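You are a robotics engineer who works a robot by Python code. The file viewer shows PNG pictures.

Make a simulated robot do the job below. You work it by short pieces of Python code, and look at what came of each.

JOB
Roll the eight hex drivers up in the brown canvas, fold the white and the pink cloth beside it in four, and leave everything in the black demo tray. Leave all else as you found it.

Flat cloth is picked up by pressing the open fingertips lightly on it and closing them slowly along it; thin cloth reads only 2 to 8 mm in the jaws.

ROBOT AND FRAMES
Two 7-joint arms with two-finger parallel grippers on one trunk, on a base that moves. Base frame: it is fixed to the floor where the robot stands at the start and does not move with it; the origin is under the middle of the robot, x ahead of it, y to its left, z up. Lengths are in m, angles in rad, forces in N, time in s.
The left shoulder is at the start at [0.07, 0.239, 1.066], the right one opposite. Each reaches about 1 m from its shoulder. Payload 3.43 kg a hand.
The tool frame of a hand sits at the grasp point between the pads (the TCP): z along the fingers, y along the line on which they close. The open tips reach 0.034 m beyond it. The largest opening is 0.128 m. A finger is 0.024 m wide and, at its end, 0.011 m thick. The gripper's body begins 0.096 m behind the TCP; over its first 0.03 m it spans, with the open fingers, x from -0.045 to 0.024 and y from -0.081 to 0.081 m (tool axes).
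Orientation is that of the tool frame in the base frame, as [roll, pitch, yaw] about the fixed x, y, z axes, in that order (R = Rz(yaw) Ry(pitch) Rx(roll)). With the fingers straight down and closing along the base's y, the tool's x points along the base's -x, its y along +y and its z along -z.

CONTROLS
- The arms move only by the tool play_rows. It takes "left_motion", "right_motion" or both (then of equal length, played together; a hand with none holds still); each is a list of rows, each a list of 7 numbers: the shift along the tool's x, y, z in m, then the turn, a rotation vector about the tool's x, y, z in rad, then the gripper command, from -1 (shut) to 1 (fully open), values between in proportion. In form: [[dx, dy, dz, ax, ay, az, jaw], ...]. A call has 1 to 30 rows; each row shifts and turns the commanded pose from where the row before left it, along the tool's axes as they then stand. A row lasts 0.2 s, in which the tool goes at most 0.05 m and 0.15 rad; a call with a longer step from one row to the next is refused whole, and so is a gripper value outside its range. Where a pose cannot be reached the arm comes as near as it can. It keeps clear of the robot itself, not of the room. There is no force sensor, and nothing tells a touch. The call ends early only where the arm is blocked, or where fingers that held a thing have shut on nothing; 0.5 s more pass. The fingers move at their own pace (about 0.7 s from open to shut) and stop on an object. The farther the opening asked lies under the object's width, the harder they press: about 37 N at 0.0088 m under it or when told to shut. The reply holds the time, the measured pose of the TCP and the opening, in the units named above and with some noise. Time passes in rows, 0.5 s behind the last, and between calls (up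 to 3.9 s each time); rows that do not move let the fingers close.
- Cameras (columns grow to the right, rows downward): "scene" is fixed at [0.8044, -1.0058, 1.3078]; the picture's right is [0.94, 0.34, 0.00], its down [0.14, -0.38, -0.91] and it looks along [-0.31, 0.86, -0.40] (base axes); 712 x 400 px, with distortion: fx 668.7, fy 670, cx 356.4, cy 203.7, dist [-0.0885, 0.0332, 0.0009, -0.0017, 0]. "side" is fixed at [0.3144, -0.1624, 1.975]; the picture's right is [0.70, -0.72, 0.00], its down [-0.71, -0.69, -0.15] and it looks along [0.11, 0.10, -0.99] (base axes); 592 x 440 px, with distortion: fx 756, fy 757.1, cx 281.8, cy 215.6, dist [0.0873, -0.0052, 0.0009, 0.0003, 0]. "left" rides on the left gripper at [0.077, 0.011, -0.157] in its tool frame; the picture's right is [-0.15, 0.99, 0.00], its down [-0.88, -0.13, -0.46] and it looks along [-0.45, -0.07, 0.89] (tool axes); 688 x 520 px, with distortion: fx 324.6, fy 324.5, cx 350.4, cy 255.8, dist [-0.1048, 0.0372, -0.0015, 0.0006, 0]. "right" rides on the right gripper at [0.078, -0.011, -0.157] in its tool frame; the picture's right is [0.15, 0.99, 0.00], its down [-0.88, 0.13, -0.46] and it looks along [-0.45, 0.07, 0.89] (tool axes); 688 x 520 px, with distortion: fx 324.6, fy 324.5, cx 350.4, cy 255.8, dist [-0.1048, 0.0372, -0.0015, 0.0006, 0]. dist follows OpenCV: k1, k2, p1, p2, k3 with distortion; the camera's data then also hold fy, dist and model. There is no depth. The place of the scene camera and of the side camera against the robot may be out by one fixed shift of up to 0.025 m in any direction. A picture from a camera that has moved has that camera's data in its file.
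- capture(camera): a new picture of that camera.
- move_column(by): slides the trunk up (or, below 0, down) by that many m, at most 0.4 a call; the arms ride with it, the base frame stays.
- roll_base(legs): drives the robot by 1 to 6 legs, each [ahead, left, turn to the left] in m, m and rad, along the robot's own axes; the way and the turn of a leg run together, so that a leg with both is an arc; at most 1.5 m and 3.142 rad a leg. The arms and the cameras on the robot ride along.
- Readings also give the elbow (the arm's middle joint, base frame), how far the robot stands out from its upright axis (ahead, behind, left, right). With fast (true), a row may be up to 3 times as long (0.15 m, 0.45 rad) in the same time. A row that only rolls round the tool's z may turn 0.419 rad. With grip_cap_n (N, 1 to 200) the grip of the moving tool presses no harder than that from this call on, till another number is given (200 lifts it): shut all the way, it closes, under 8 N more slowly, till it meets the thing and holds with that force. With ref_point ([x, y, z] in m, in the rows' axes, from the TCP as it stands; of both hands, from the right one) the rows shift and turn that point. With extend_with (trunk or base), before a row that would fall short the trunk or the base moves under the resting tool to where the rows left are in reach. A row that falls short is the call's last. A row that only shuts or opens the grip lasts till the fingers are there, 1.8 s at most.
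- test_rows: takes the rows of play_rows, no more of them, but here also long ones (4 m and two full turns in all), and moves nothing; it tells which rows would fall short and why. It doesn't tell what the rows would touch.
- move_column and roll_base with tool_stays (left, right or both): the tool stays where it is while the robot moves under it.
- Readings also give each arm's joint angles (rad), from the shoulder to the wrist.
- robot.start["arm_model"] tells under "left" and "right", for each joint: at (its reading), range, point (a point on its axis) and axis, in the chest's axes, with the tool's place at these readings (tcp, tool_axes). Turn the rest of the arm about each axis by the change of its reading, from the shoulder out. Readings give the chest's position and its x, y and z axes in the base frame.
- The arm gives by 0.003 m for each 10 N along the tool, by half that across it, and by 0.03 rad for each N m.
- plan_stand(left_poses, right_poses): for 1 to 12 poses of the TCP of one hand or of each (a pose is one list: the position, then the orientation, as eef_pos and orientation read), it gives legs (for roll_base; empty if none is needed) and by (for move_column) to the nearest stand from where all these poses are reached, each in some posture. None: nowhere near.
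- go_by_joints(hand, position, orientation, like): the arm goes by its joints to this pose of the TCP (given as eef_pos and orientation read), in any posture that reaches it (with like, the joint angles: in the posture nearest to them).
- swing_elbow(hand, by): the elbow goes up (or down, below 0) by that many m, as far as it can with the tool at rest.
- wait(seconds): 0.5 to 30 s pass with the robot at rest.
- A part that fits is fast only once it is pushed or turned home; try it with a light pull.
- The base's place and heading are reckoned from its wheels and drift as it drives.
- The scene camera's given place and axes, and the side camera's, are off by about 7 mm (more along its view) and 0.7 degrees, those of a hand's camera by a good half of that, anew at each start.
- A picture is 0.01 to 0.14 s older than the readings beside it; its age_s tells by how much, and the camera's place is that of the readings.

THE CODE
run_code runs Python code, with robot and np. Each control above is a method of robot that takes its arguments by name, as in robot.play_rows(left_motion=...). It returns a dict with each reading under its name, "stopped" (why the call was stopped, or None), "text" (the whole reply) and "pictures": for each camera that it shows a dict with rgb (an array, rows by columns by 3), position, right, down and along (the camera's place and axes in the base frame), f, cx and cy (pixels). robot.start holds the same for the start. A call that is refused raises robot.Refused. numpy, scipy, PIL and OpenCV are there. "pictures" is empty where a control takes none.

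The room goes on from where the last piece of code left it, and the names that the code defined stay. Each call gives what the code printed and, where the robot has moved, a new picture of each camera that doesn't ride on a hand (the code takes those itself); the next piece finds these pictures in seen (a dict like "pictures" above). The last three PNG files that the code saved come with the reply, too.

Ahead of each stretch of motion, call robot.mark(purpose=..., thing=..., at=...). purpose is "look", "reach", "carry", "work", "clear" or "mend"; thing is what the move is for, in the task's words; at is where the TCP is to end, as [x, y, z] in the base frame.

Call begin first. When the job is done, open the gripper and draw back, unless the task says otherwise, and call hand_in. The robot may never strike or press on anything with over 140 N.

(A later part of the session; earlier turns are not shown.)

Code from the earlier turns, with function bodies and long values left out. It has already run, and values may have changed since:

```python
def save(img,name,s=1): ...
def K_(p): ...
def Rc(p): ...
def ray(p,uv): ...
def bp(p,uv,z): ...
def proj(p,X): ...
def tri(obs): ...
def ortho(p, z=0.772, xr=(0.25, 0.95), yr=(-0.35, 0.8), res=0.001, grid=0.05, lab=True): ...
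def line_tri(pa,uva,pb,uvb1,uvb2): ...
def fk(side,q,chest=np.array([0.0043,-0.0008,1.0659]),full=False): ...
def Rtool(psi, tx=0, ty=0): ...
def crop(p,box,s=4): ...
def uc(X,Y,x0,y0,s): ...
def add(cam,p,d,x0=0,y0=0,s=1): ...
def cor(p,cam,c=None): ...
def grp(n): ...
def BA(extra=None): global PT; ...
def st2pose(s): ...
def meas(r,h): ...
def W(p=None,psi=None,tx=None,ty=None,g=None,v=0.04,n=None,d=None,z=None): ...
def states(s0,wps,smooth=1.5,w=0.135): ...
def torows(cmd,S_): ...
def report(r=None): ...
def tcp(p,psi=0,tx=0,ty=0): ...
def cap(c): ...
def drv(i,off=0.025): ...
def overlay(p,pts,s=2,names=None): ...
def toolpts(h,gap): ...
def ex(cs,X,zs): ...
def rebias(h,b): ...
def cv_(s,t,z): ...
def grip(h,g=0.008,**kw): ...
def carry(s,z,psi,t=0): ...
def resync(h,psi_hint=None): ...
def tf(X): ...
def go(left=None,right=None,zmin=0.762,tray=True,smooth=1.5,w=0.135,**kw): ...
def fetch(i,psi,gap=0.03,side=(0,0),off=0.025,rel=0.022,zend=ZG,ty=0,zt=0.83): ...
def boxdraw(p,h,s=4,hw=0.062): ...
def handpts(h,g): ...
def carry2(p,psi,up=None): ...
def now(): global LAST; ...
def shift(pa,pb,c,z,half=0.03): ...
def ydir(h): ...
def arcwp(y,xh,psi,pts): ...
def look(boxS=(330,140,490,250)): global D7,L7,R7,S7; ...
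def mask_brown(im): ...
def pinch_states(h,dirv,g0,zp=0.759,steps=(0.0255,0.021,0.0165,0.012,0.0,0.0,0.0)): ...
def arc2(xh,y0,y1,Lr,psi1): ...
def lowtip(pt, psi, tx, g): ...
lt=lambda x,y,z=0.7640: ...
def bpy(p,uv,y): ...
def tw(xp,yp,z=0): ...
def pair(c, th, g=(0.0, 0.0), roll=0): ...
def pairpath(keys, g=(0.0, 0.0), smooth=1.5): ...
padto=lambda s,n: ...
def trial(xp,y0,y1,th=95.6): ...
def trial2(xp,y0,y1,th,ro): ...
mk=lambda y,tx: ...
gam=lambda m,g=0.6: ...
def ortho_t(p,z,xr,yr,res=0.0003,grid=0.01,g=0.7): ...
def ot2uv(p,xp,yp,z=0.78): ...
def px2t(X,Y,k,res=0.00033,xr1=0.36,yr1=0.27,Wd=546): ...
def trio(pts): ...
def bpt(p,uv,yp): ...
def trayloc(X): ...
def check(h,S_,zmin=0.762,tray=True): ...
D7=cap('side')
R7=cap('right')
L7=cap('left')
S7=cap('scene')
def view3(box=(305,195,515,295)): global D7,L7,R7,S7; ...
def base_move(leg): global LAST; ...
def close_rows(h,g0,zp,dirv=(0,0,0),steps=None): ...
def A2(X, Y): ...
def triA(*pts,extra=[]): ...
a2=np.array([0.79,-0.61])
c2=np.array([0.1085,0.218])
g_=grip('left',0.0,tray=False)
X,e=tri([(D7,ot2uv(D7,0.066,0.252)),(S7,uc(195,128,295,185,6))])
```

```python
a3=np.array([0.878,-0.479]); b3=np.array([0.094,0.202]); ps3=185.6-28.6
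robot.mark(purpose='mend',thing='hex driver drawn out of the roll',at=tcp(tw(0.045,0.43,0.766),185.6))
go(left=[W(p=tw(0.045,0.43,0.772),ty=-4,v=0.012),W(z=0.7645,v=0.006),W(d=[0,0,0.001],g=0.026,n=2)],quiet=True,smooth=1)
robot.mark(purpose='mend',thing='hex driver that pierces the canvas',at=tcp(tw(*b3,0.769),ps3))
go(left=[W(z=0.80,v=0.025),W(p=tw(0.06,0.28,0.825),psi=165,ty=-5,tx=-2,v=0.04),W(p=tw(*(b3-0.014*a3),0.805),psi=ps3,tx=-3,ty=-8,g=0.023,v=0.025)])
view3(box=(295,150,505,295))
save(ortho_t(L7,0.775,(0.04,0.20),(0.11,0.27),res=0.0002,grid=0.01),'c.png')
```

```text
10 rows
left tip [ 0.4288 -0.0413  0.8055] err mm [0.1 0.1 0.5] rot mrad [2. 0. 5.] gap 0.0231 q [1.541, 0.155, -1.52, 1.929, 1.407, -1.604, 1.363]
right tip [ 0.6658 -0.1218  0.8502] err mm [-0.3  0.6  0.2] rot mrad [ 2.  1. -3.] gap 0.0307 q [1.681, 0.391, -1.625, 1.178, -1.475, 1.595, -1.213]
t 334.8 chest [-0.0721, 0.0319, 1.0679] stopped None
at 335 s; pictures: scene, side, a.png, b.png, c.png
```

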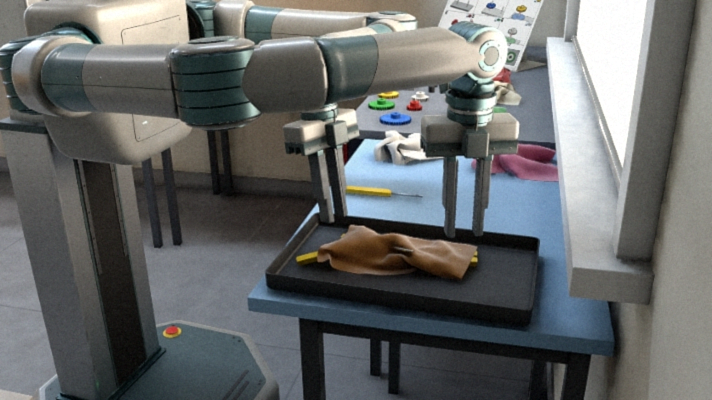

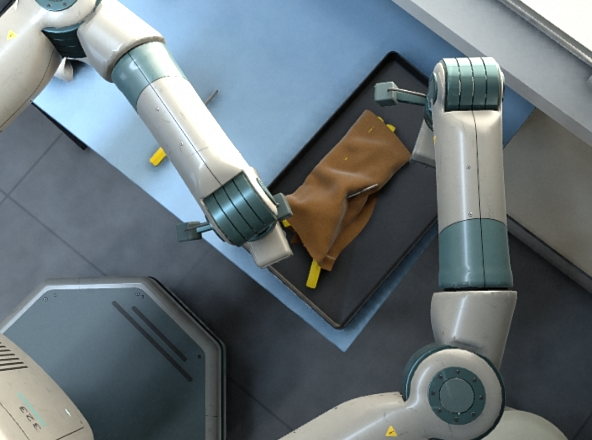

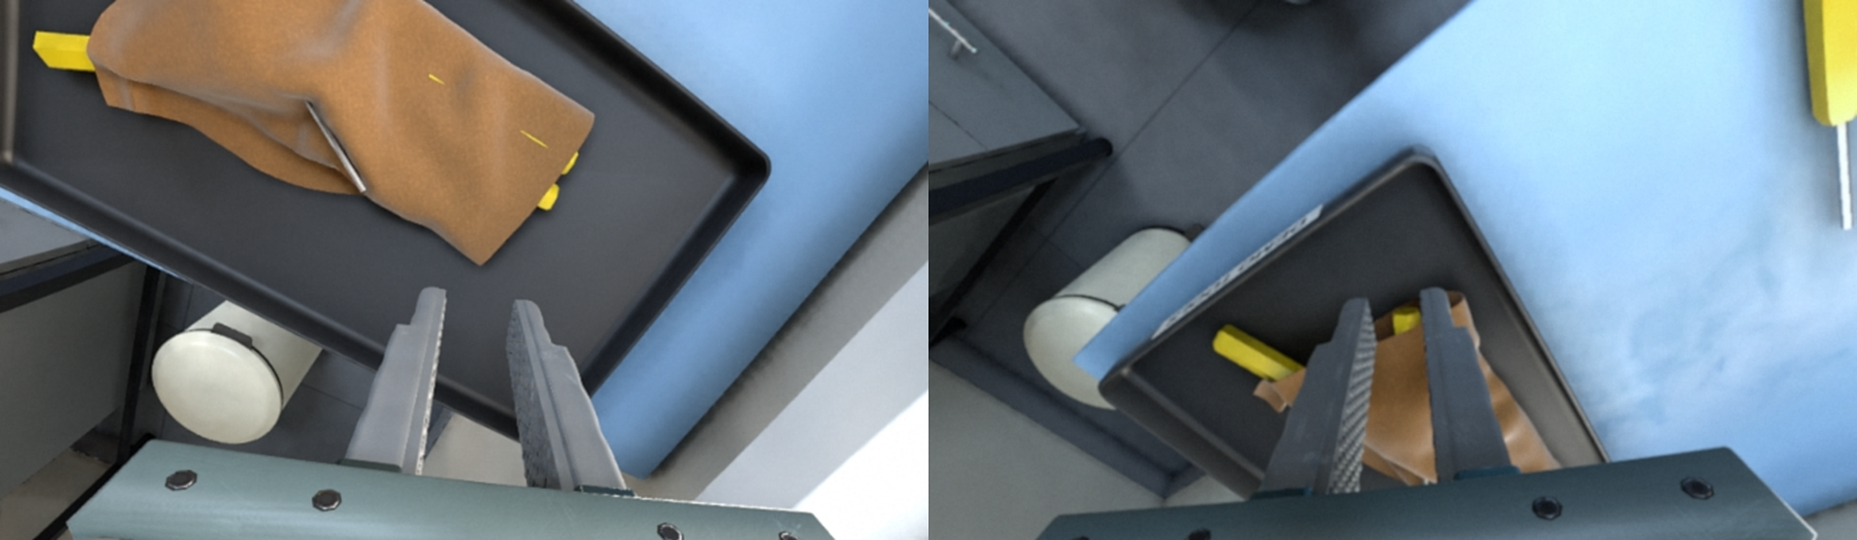

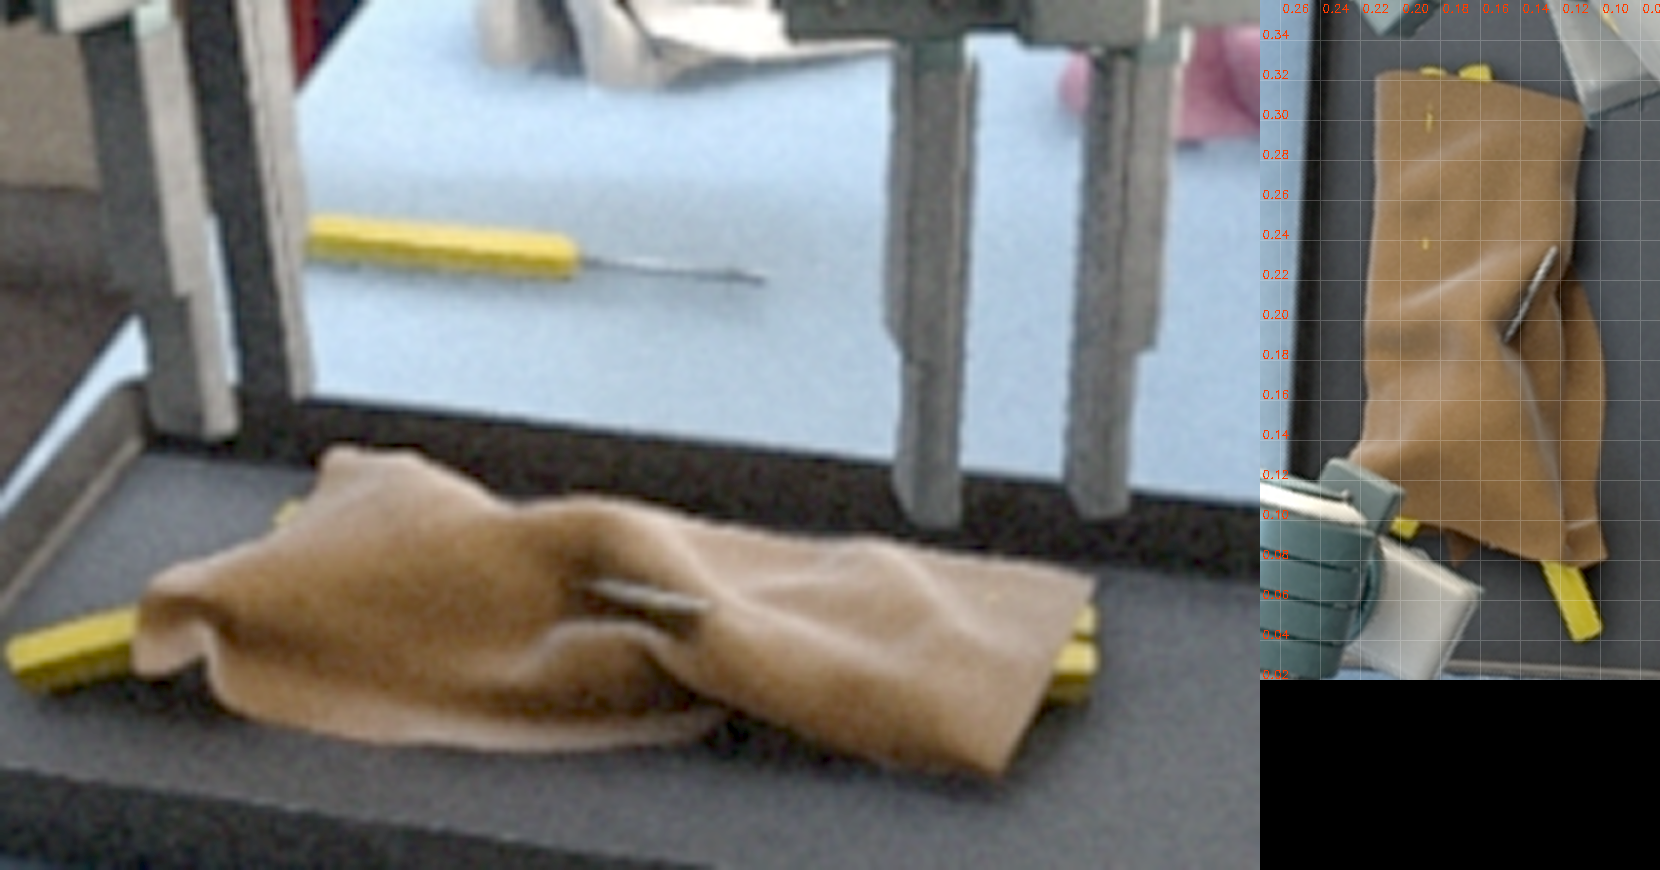

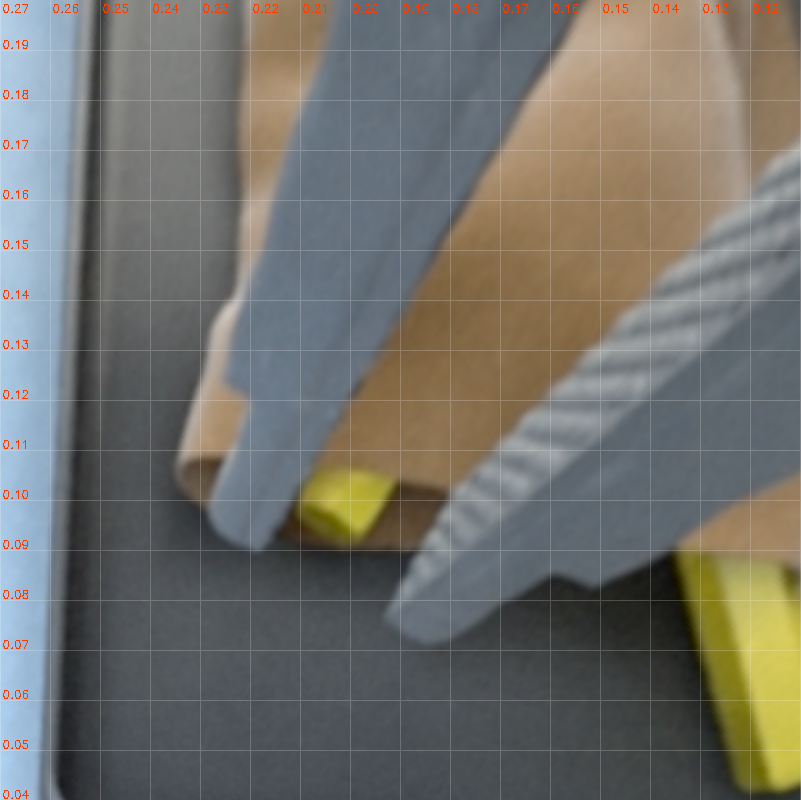

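```python
b3=np.array([0.0955,0.204]); a3=np.array([0.87,-0.493])
robot.mark(purpose='mend',thing='hex driver that pierces the canvas',at=tcp(tw(*b3,0.7705),156))
go(left=[W(p=tw(*(b3-0.013*a3),0.78),psi=156,v=0.015),W(p=tw(*(b3-0.011*a3),0.7705),v=0.008),W(p=tw(*(b3+0.003*a3),0.7705),v=0.007)],smooth=1,tray=False,quiet=True,zmin=0.765)
g_=grip('left',0.0,tray=False)
if g_>0.01:
    go(left=[W(p=tw(*(b3-0.02*a3),0.774),v=0.01),W(p=tw(*(b3-0.036*a3),0.796),tx=0,ty=0,v=0.012),W(p=tw(*(b3-0.08*a3),0.798),v=0.015)],tray=False)
view3(box=(295,150,505,295))
```

```text
gap 0.0158
STOPPED time: 339.6
left_eef_pos: [0.3702, -0.0122, 0.8332]
left_orientation: [-3.14, 0.003, 2.724]
left_finger_gap: 0.0
left_joint angles: [1.536, 0.187, -1.51, 2.021, 1.555, -1.632, 1.41]
left_elbow: [0.418, 0.322, 1.051]
right_eef_pos: [0.6659, -0.1219, 0.8842]
right_orientation: [3.142, -0.002, 2.004]
right_finger_gap: 0.0307
right_joint angles: [1.688, 0.391, -1.623, 1.175, -1.471, 1.602, -1.215]
right_elbow: [0.401, -0.337, 1.109]
left joints allow a turn about the tool's z of: [4.363, -1.571]
trunk travel left (down, up): [-0.544, 0.396]
robot x, y, heading: [-0.0758, 0.0348, 0.006]
stands out: [0.81, 0.3, 0.35, 0.45]
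chest position: [-0.0722, 0.0321, 1.063]
chest axes: [[1.0, 0.0053, -0.0049], [-0.0053, 1.0, 0.0006], [0.0049, -0.0006, 1.0]]
stopped in row 9 (left hand): the held thing left the tool; the commanded pose is now the measured one
left tip [ 0.3703 -0.0123  0.7992] err mm [0.4 0.2 1.2] rot mrad [-3. -2.  1.] gap 0.0 q [1.536, 0.187, -1.51, 2.021, 1.555, -1.632, 1.41]
right tip [ 0.6659 -0.1218  0.8502] err mm [-0.2  0.6  0.2] rot mrad [ 2.  1. -3.] gap 0.0307 q [1.688, 0.391, -1.623, 1.175, -1.471, 1.602, -1.215]
t 339.6 chest [-0.0722, 0.0321, 1.063] stopped stopped in row 9 (left hand): the held thing left the tool; the commanded pose is now the measured one
Traceback (most recent call last):
  File "code113", line 6, in <module>
    go(left=[W(p=tw(*(b3-0.02*a3),0.774),v=0.01),W(p=tw(*(b3-0.036*a3),0.796),tx=0,ty=0,v=0.012),W(p=tw(*(b3-0.08*a3),0.798),v=0.015)],tray=False)
    ~~^^^^^^^^^^^^^^^^^^^^^^^^^^^^^^^^^^^^^^^^^^^^^^^^^^^^^^^^^^^^^^^^^^^^^^^^^^^^^^^^^^^^^^^^^^^^^^^^^^^^^^^^^^^^^^^^^^^^^^^^^^^^^^^^^^^^^^^^^^^^
  File "code16", line 42, in go
    return _go(**SS,**kw)
  File "code6", line 60, in go
    print('STOPPED',r['text']); report(); raise RuntimeError('stopped')
                                          ^^^^^^^^^^^^^^^^^^^^^^^^^^^^^
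RuntimeError: stopped
at 340 s; pictures: scene, side
```

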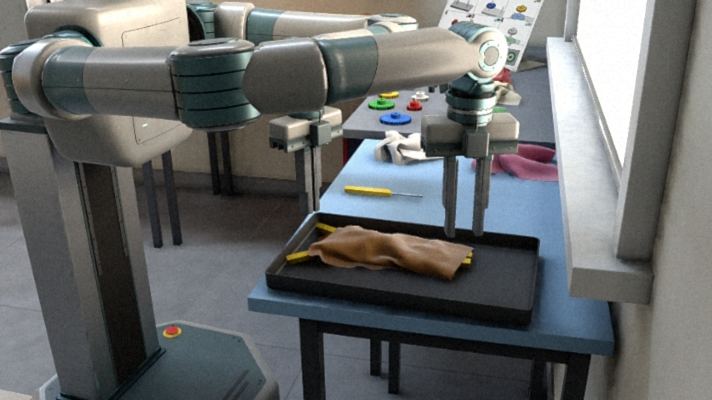

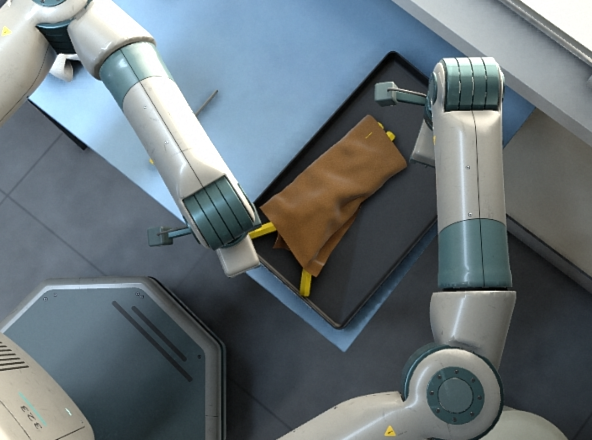

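```python
resync('left'); resync('right')
view3(box=(275,190,495,295))
save(np.hstack([ortho_t(D7,0.772,(0.0,0.36),(0.06,0.28),res=0.0004,grid=0.02),ortho_t(R7,0.772,(0.0,0.36),(0.06,0.28),res=0.0004,grid=0.02),ortho_t(L7,0.772,(0.0,0.36),(0.06,0.28),res=0.0004,grid=0.02)]),'c.png')
```

```text
left [  0.3703  -0.0123   0.7992 156.0736  -0.1531  -0.1201   0.    ]
right [  0.6659  -0.1218   0.8502 114.8208   0.0942   0.0693   0.03  ]
at 340 s; pictures: a.png, b.png, c.png
```

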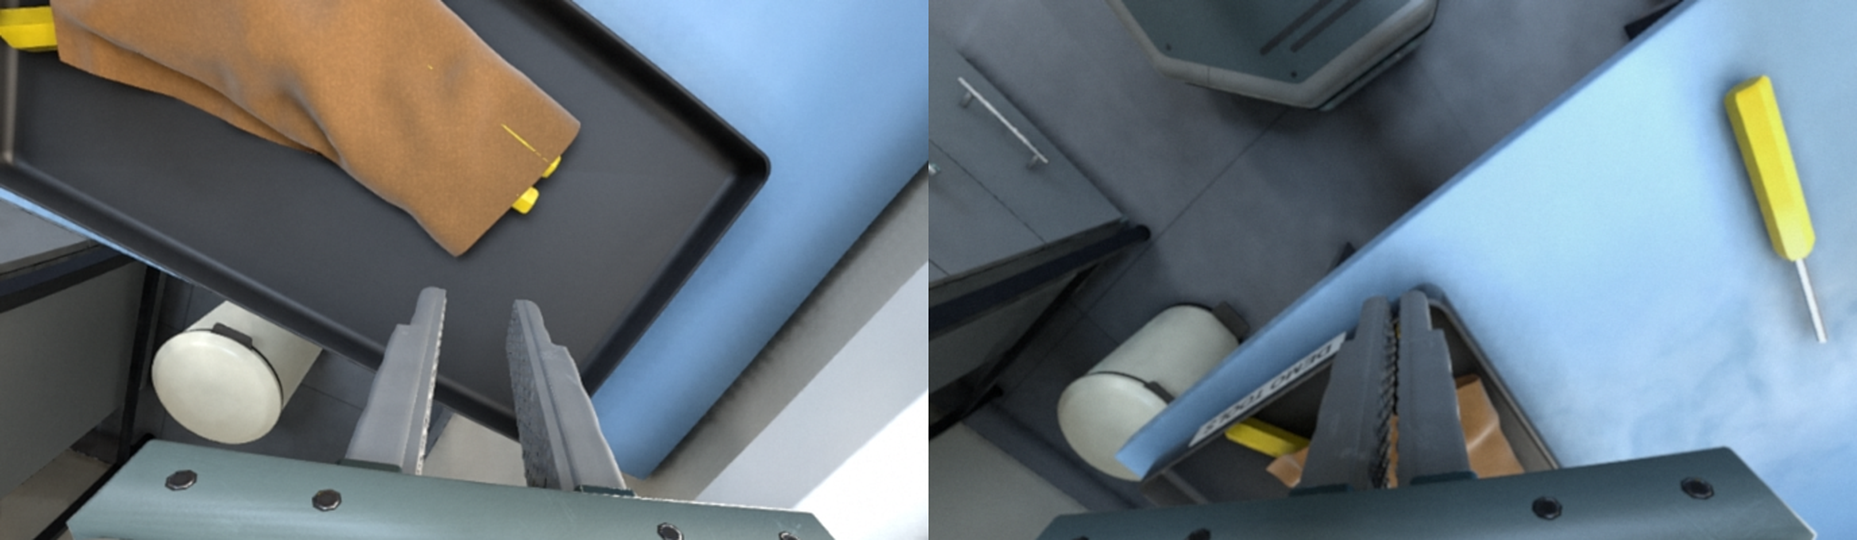

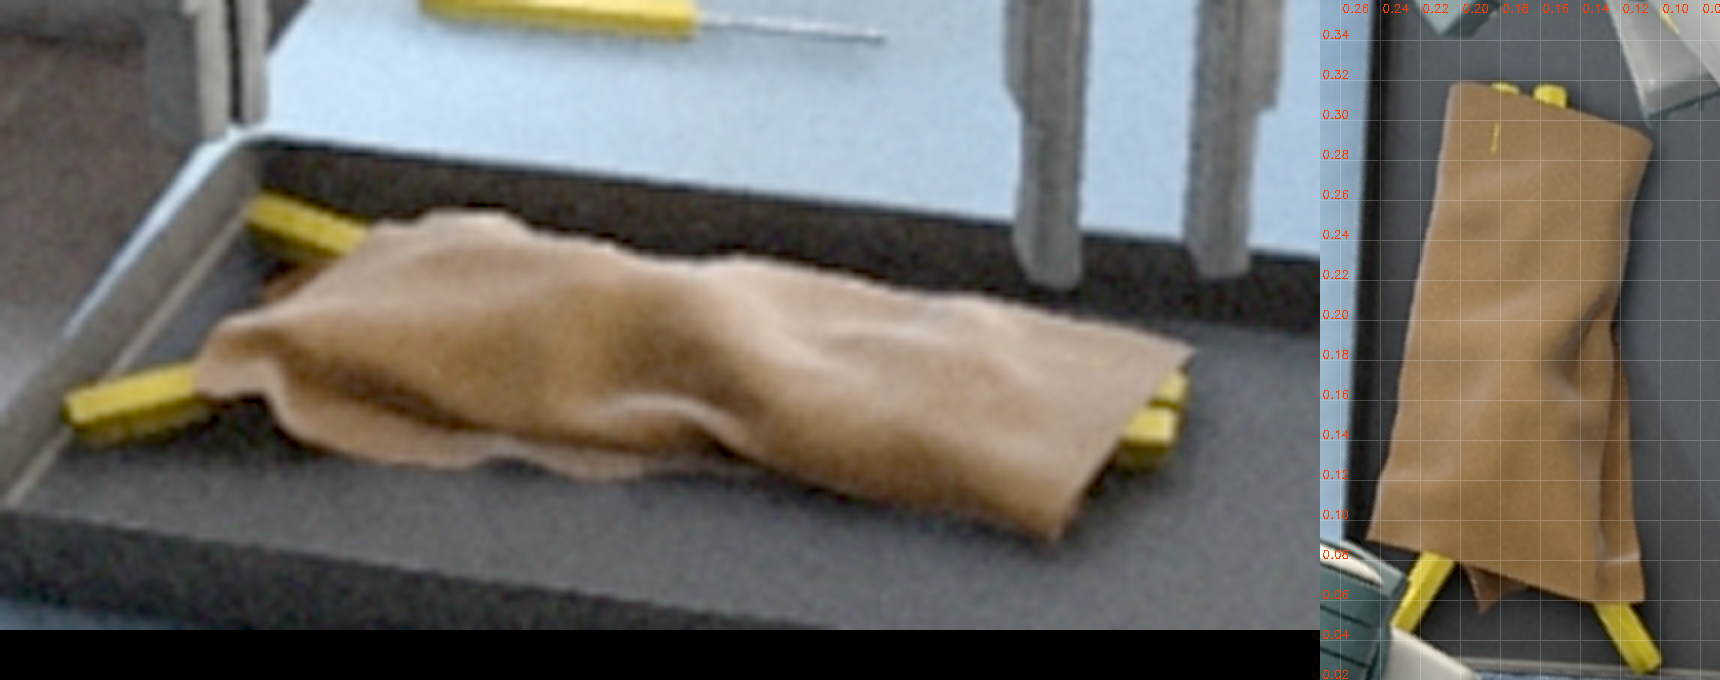

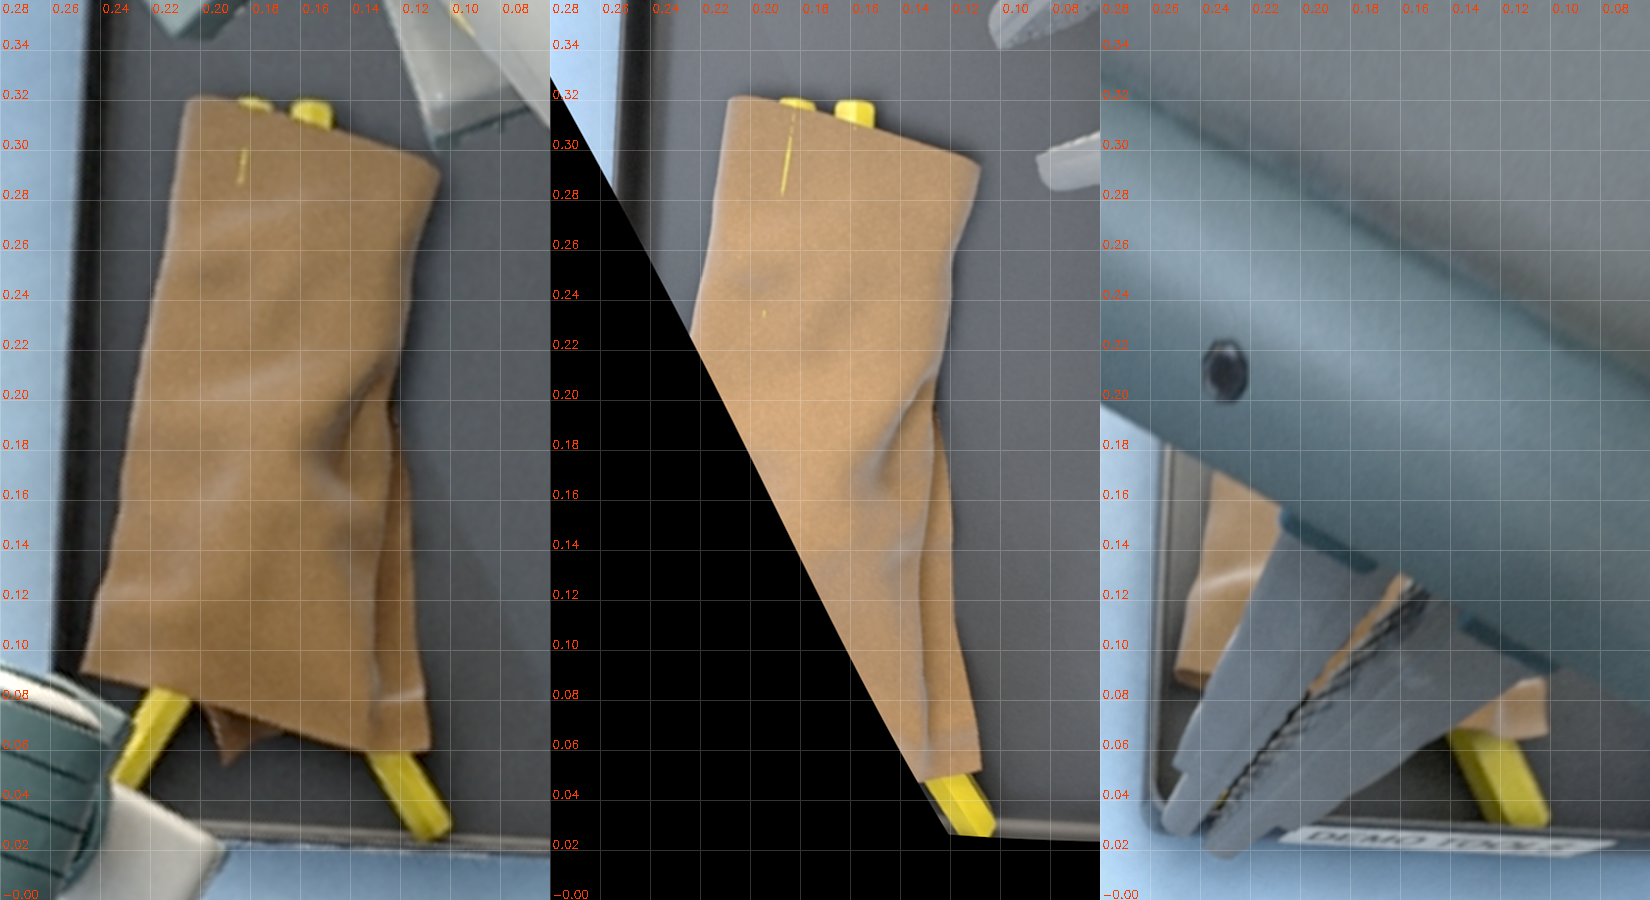

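```python
c_=np.array([0.118,0.1135])
robot.mark(purpose='mend',thing='loose end of the brown canvas',at=tcp(tw(*c_,0.7632),102))
go(left=[W(p=tw(0.05,0.21,0.825),psi=145,g=0.02,v=0.03),W(p=tw(0.11,0.12,0.825),psi=108,g=0.03),W(p=tw(*c_,0.795),psi=102,v=0.02)],tray=False)
view3(box=(275,190,495,295))
save(np.hstack([ortho_t(L7,0.767,(0.04,0.22),(0.06,0.20),res=0.0002,grid=0.01),ortho_t(R7,0.767,(0.04,0.22),(0.06,0.20),res=0.0002,grid=0.01)]),'c.png')
```

```text
10 rows
left tip [ 0.4743 -0.1319  0.7952] err mm [0.2 0.8 0.2] rot mrad [1. 1. 2.] gap 0.0304 q [1.538, -0.093, -1.513, 1.424, 1.522, -1.625, 0.148]
right tip [ 0.6658 -0.1221  0.8502] err mm [-0.1 -0.3  0. ] rot mrad [-0. -0.  0.] gap 0.0307 q [1.688, 0.391, -1.623, 1.176, -1.471, 1.602, -1.215]
t 342.8 chest [-0.072, 0.0315, 1.063] stopped None
at 343 s; pictures: scene, side, a.png, b.png, c.png
```

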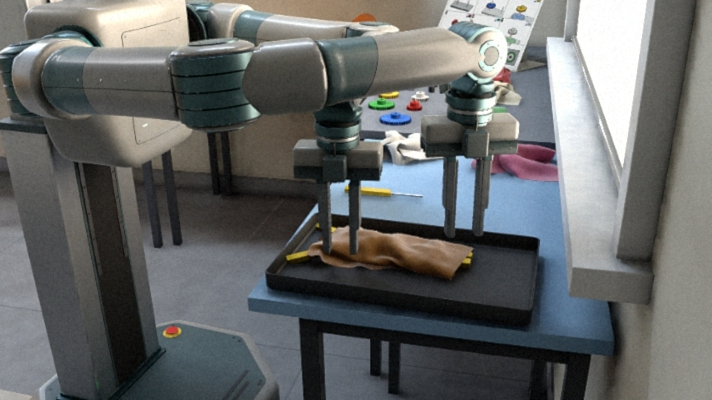

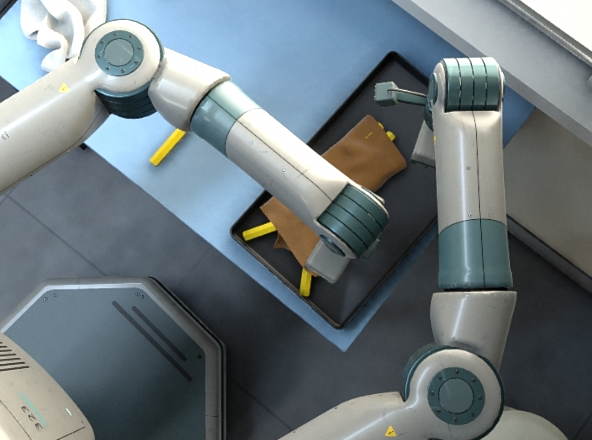

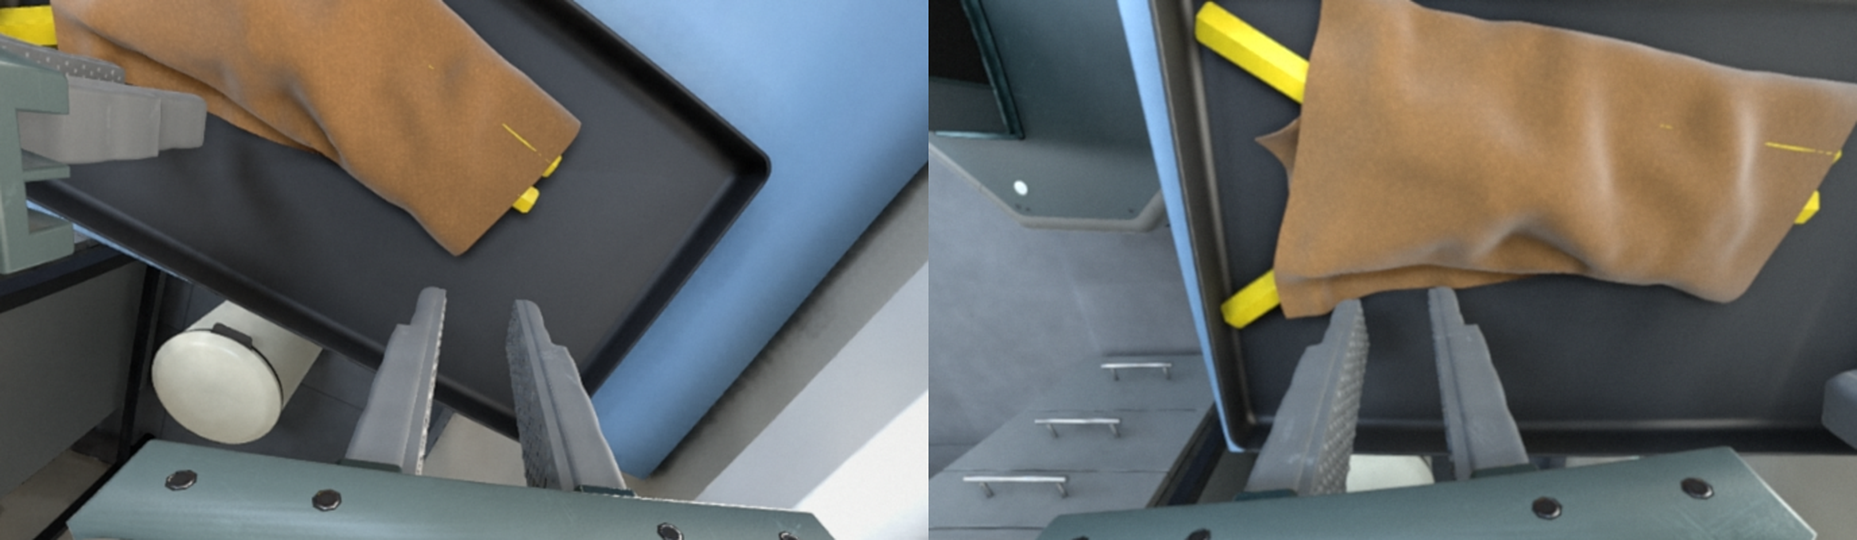

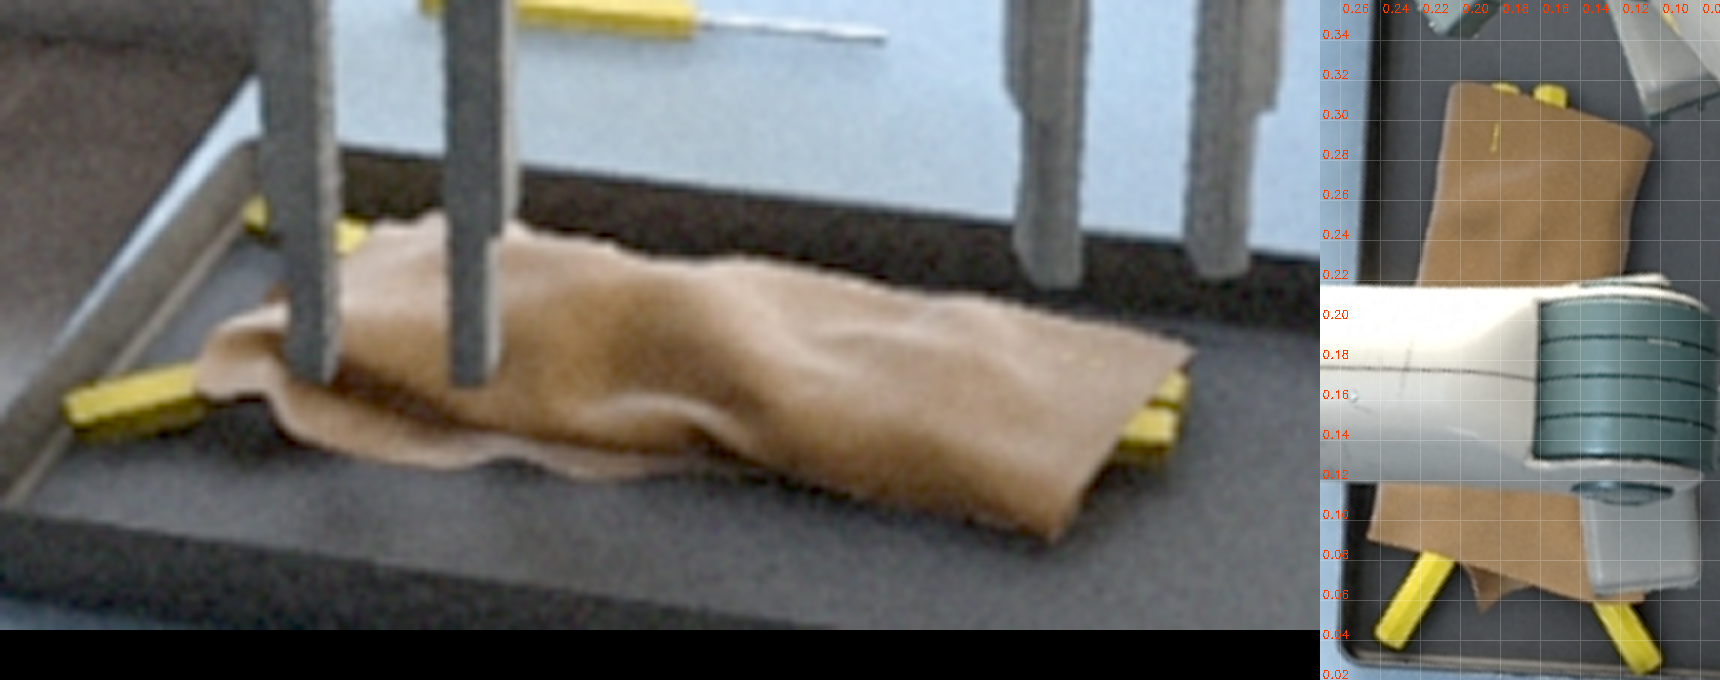

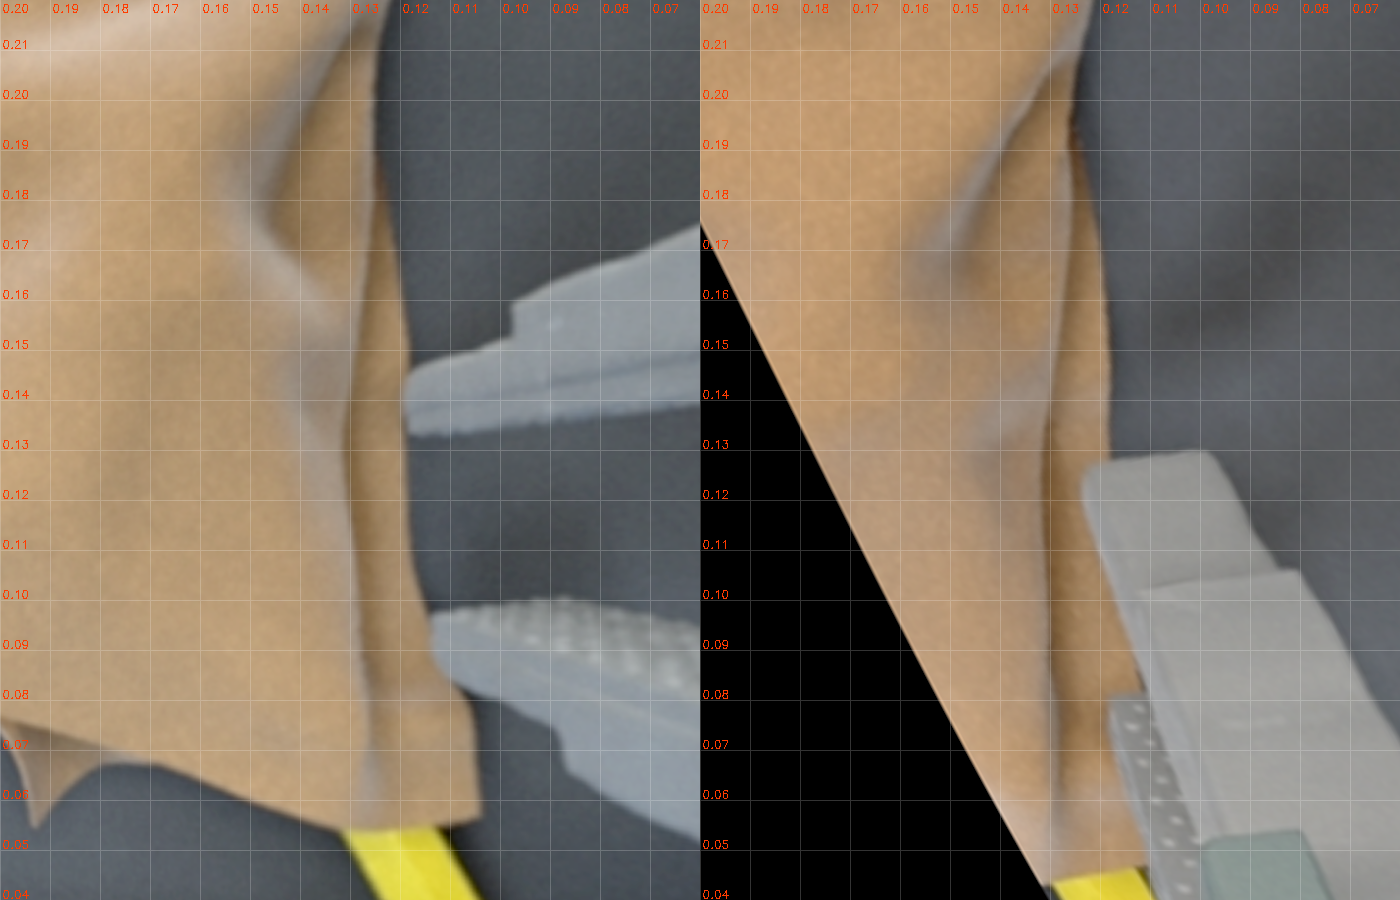

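```python
c_=np.array([0.117,0.1168])
def close_rows(h,g0,zp,dirv=None,k=0.0):
    # slow close while pressing; a hair of motion keeps the rows short
    steps=tuple(np.linspace(g0,0.012,int(np.ceil((g0-0.012)/0.0045-1e-6))+1)[1:])+(0.0,0.0,0.0)
    d=ydir(h)*0.12 if dirv is None else np.array(dirv)
    S_=pinch_states(h,d,g0,zp,steps); S_[:,2]+=np.linspace(0,0.0006,len(S_))
    return S_
robot.mark(purpose='mend',thing='loose end of the brown canvas',at=tcp(tw(0.11,0.135,0.86),100))
go(left=[W(p=tw(*c_,0.772),psi=100,v=0.012),W(z=0.763,v=0.005)],zmin=0.757,tray=False,quiet=True)
r=go(left=close_rows('left',0.03,0.763),zmin=0.757,tray=False)
if r['left_finger_gap']>0.0008:
    go(left=[W(p=tw(0.117,0.108,0.785),v=0.012),W(p=tw(0.118,0.11,0.825),v=0.018),W(p=tw(0.12,0.135,0.86),v=0.018)],zmin=0.757,tray=False)
view3(box=(275,170,495,295))
```

```text
7 rows
left tip [ 0.4743 -0.1286  0.7653] err mm [-0.3  0.6  1.7] rot mrad [ 2. -4. -1.] gap 0.0017 q [1.508, -0.084, -1.557, 1.433, 1.496, -1.58, 0.113]
right tip [ 0.6657 -0.122   0.8503] err mm [-0.2 -0.2  0.1] rot mrad [-0. -0.  0.] gap 0.0307 q [1.688, 0.391, -1.623, 1.175, -1.471, 1.602, -1.215]
t 346.6 chest [-0.0723, 0.0316, 1.0629] stopped None
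9 rows
left tip [ 0.4736 -0.1101  0.86  ] err mm [-0.6  1.   0. ] rot mrad [ 1. -4. -1.] gap 0.0017 q [1.621, -0.045, -1.443, 1.477, 1.599, -1.696, 0.122]
right tip [ 0.6658 -0.122   0.8502] err mm [-0.1 -0.2  0. ] rot mrad [-0. -0.  0.] gap 0.0307 q [1.688, 0.391, -1.623, 1.176, -1.471, 1.602, -1.215]
t 348.8 chest [-0.072, 0.0317, 1.0628] stopped None
at 349 s; pictures: scene, side, a.png, b.png
```

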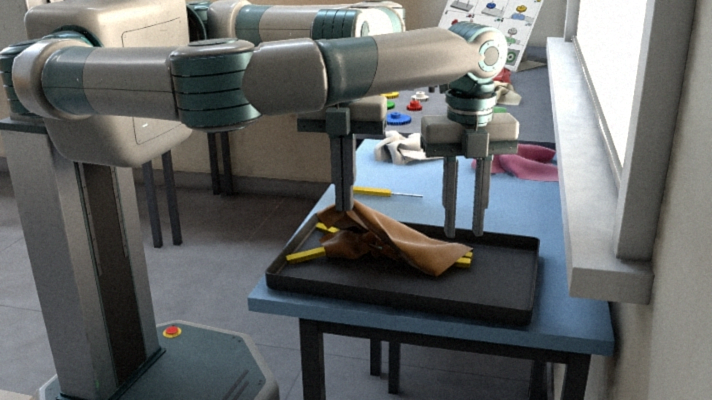

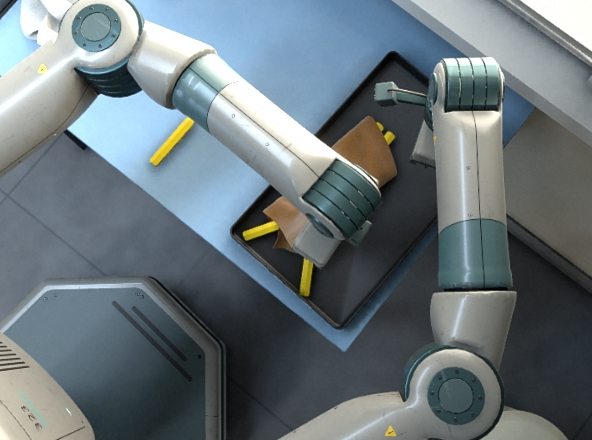

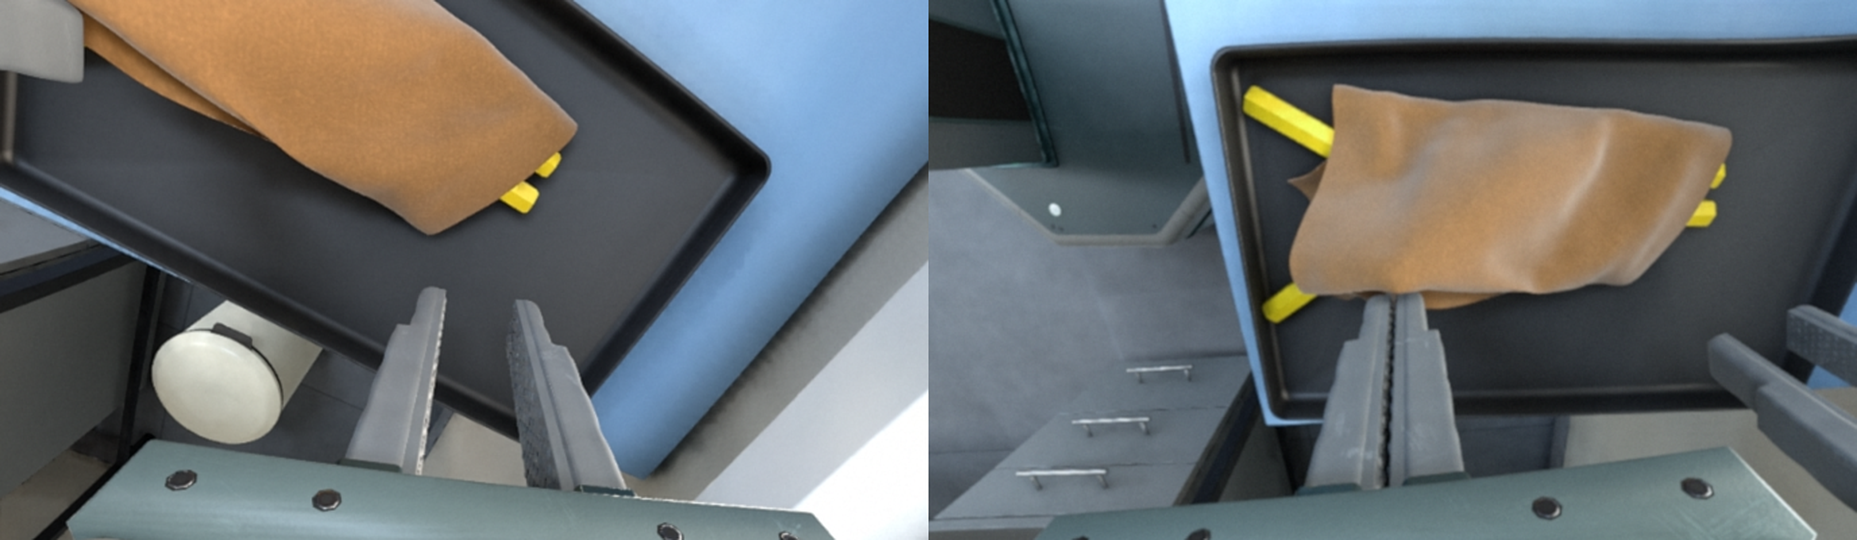

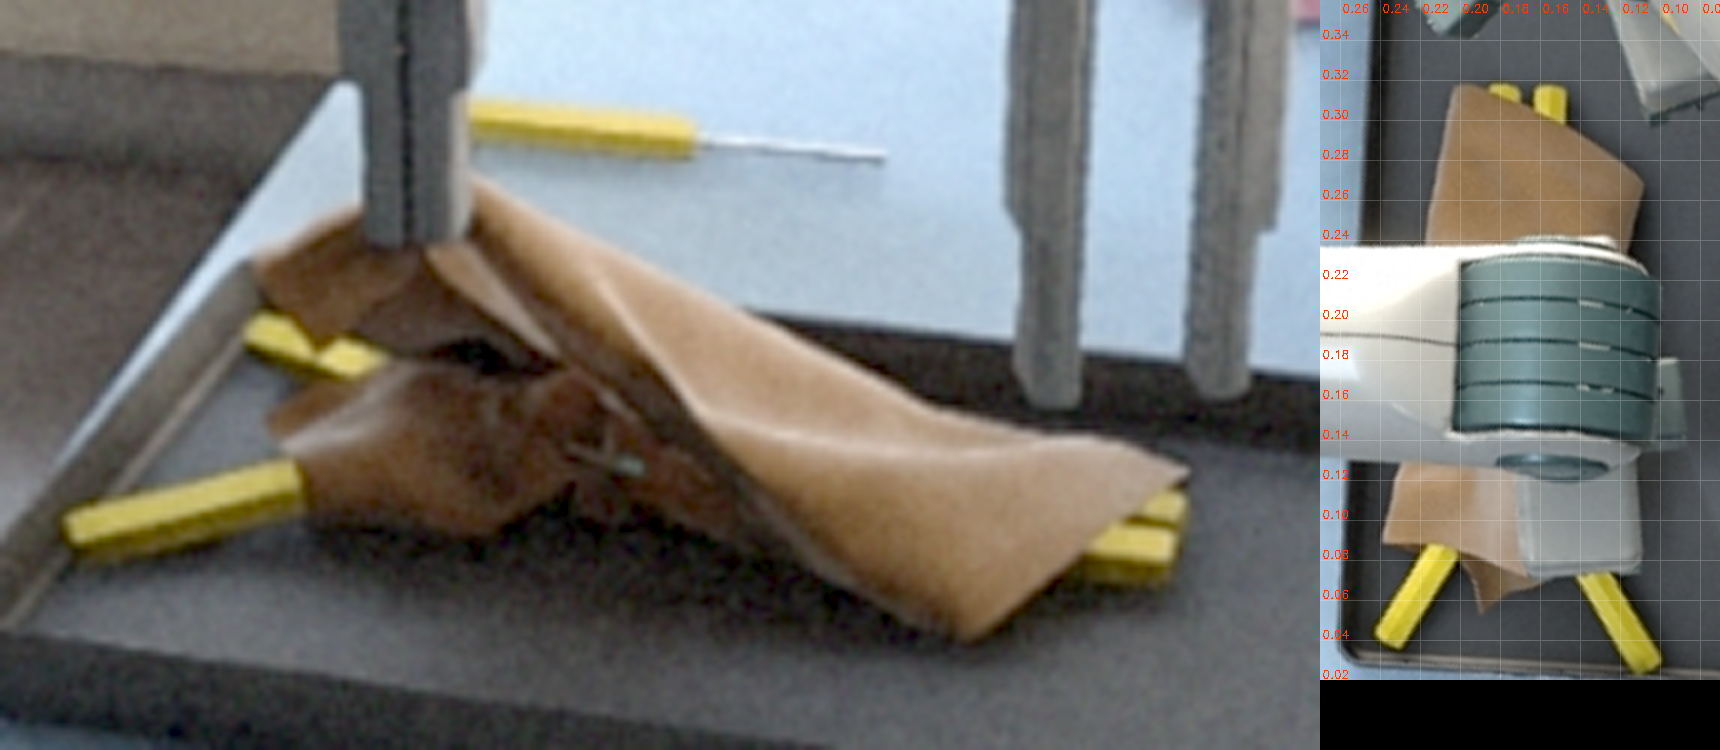

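```python
robot.mark(purpose='mend',thing='loose end of the brown canvas',at=tcp(tw(0.15,0.255,0.925),96))
go(left=[W(p=tw(0.14,0.175,0.90),v=0.02),W(p=tw(0.155,0.225,0.925),psi=96,v=0.02),W(p=tw(0.15,0.265,0.922),v=0.02)],tray=False)
view3(box=(295,120,505,295))
```

```text
10 rows
left tip [0.4912 0.0229 0.9222] err mm [-0.1  1.6  0.2] rot mrad [ 3. -1.  3.] gap 0.0017 q [1.737, 0.246, -1.438, 1.663, 1.74, -1.724, -0.028]
right tip [ 0.6658 -0.1217  0.8503] err mm [-0.1  0.1  0.1] rot mrad [-0. -0.  0.] gap 0.0307 q [1.688, 0.391, -1.623, 1.176, -1.47, 1.602, -1.215]
t 351.4 chest [-0.072, 0.0322, 1.0625] stopped None
at 352 s; pictures: scene, side, a.png, b.png
```

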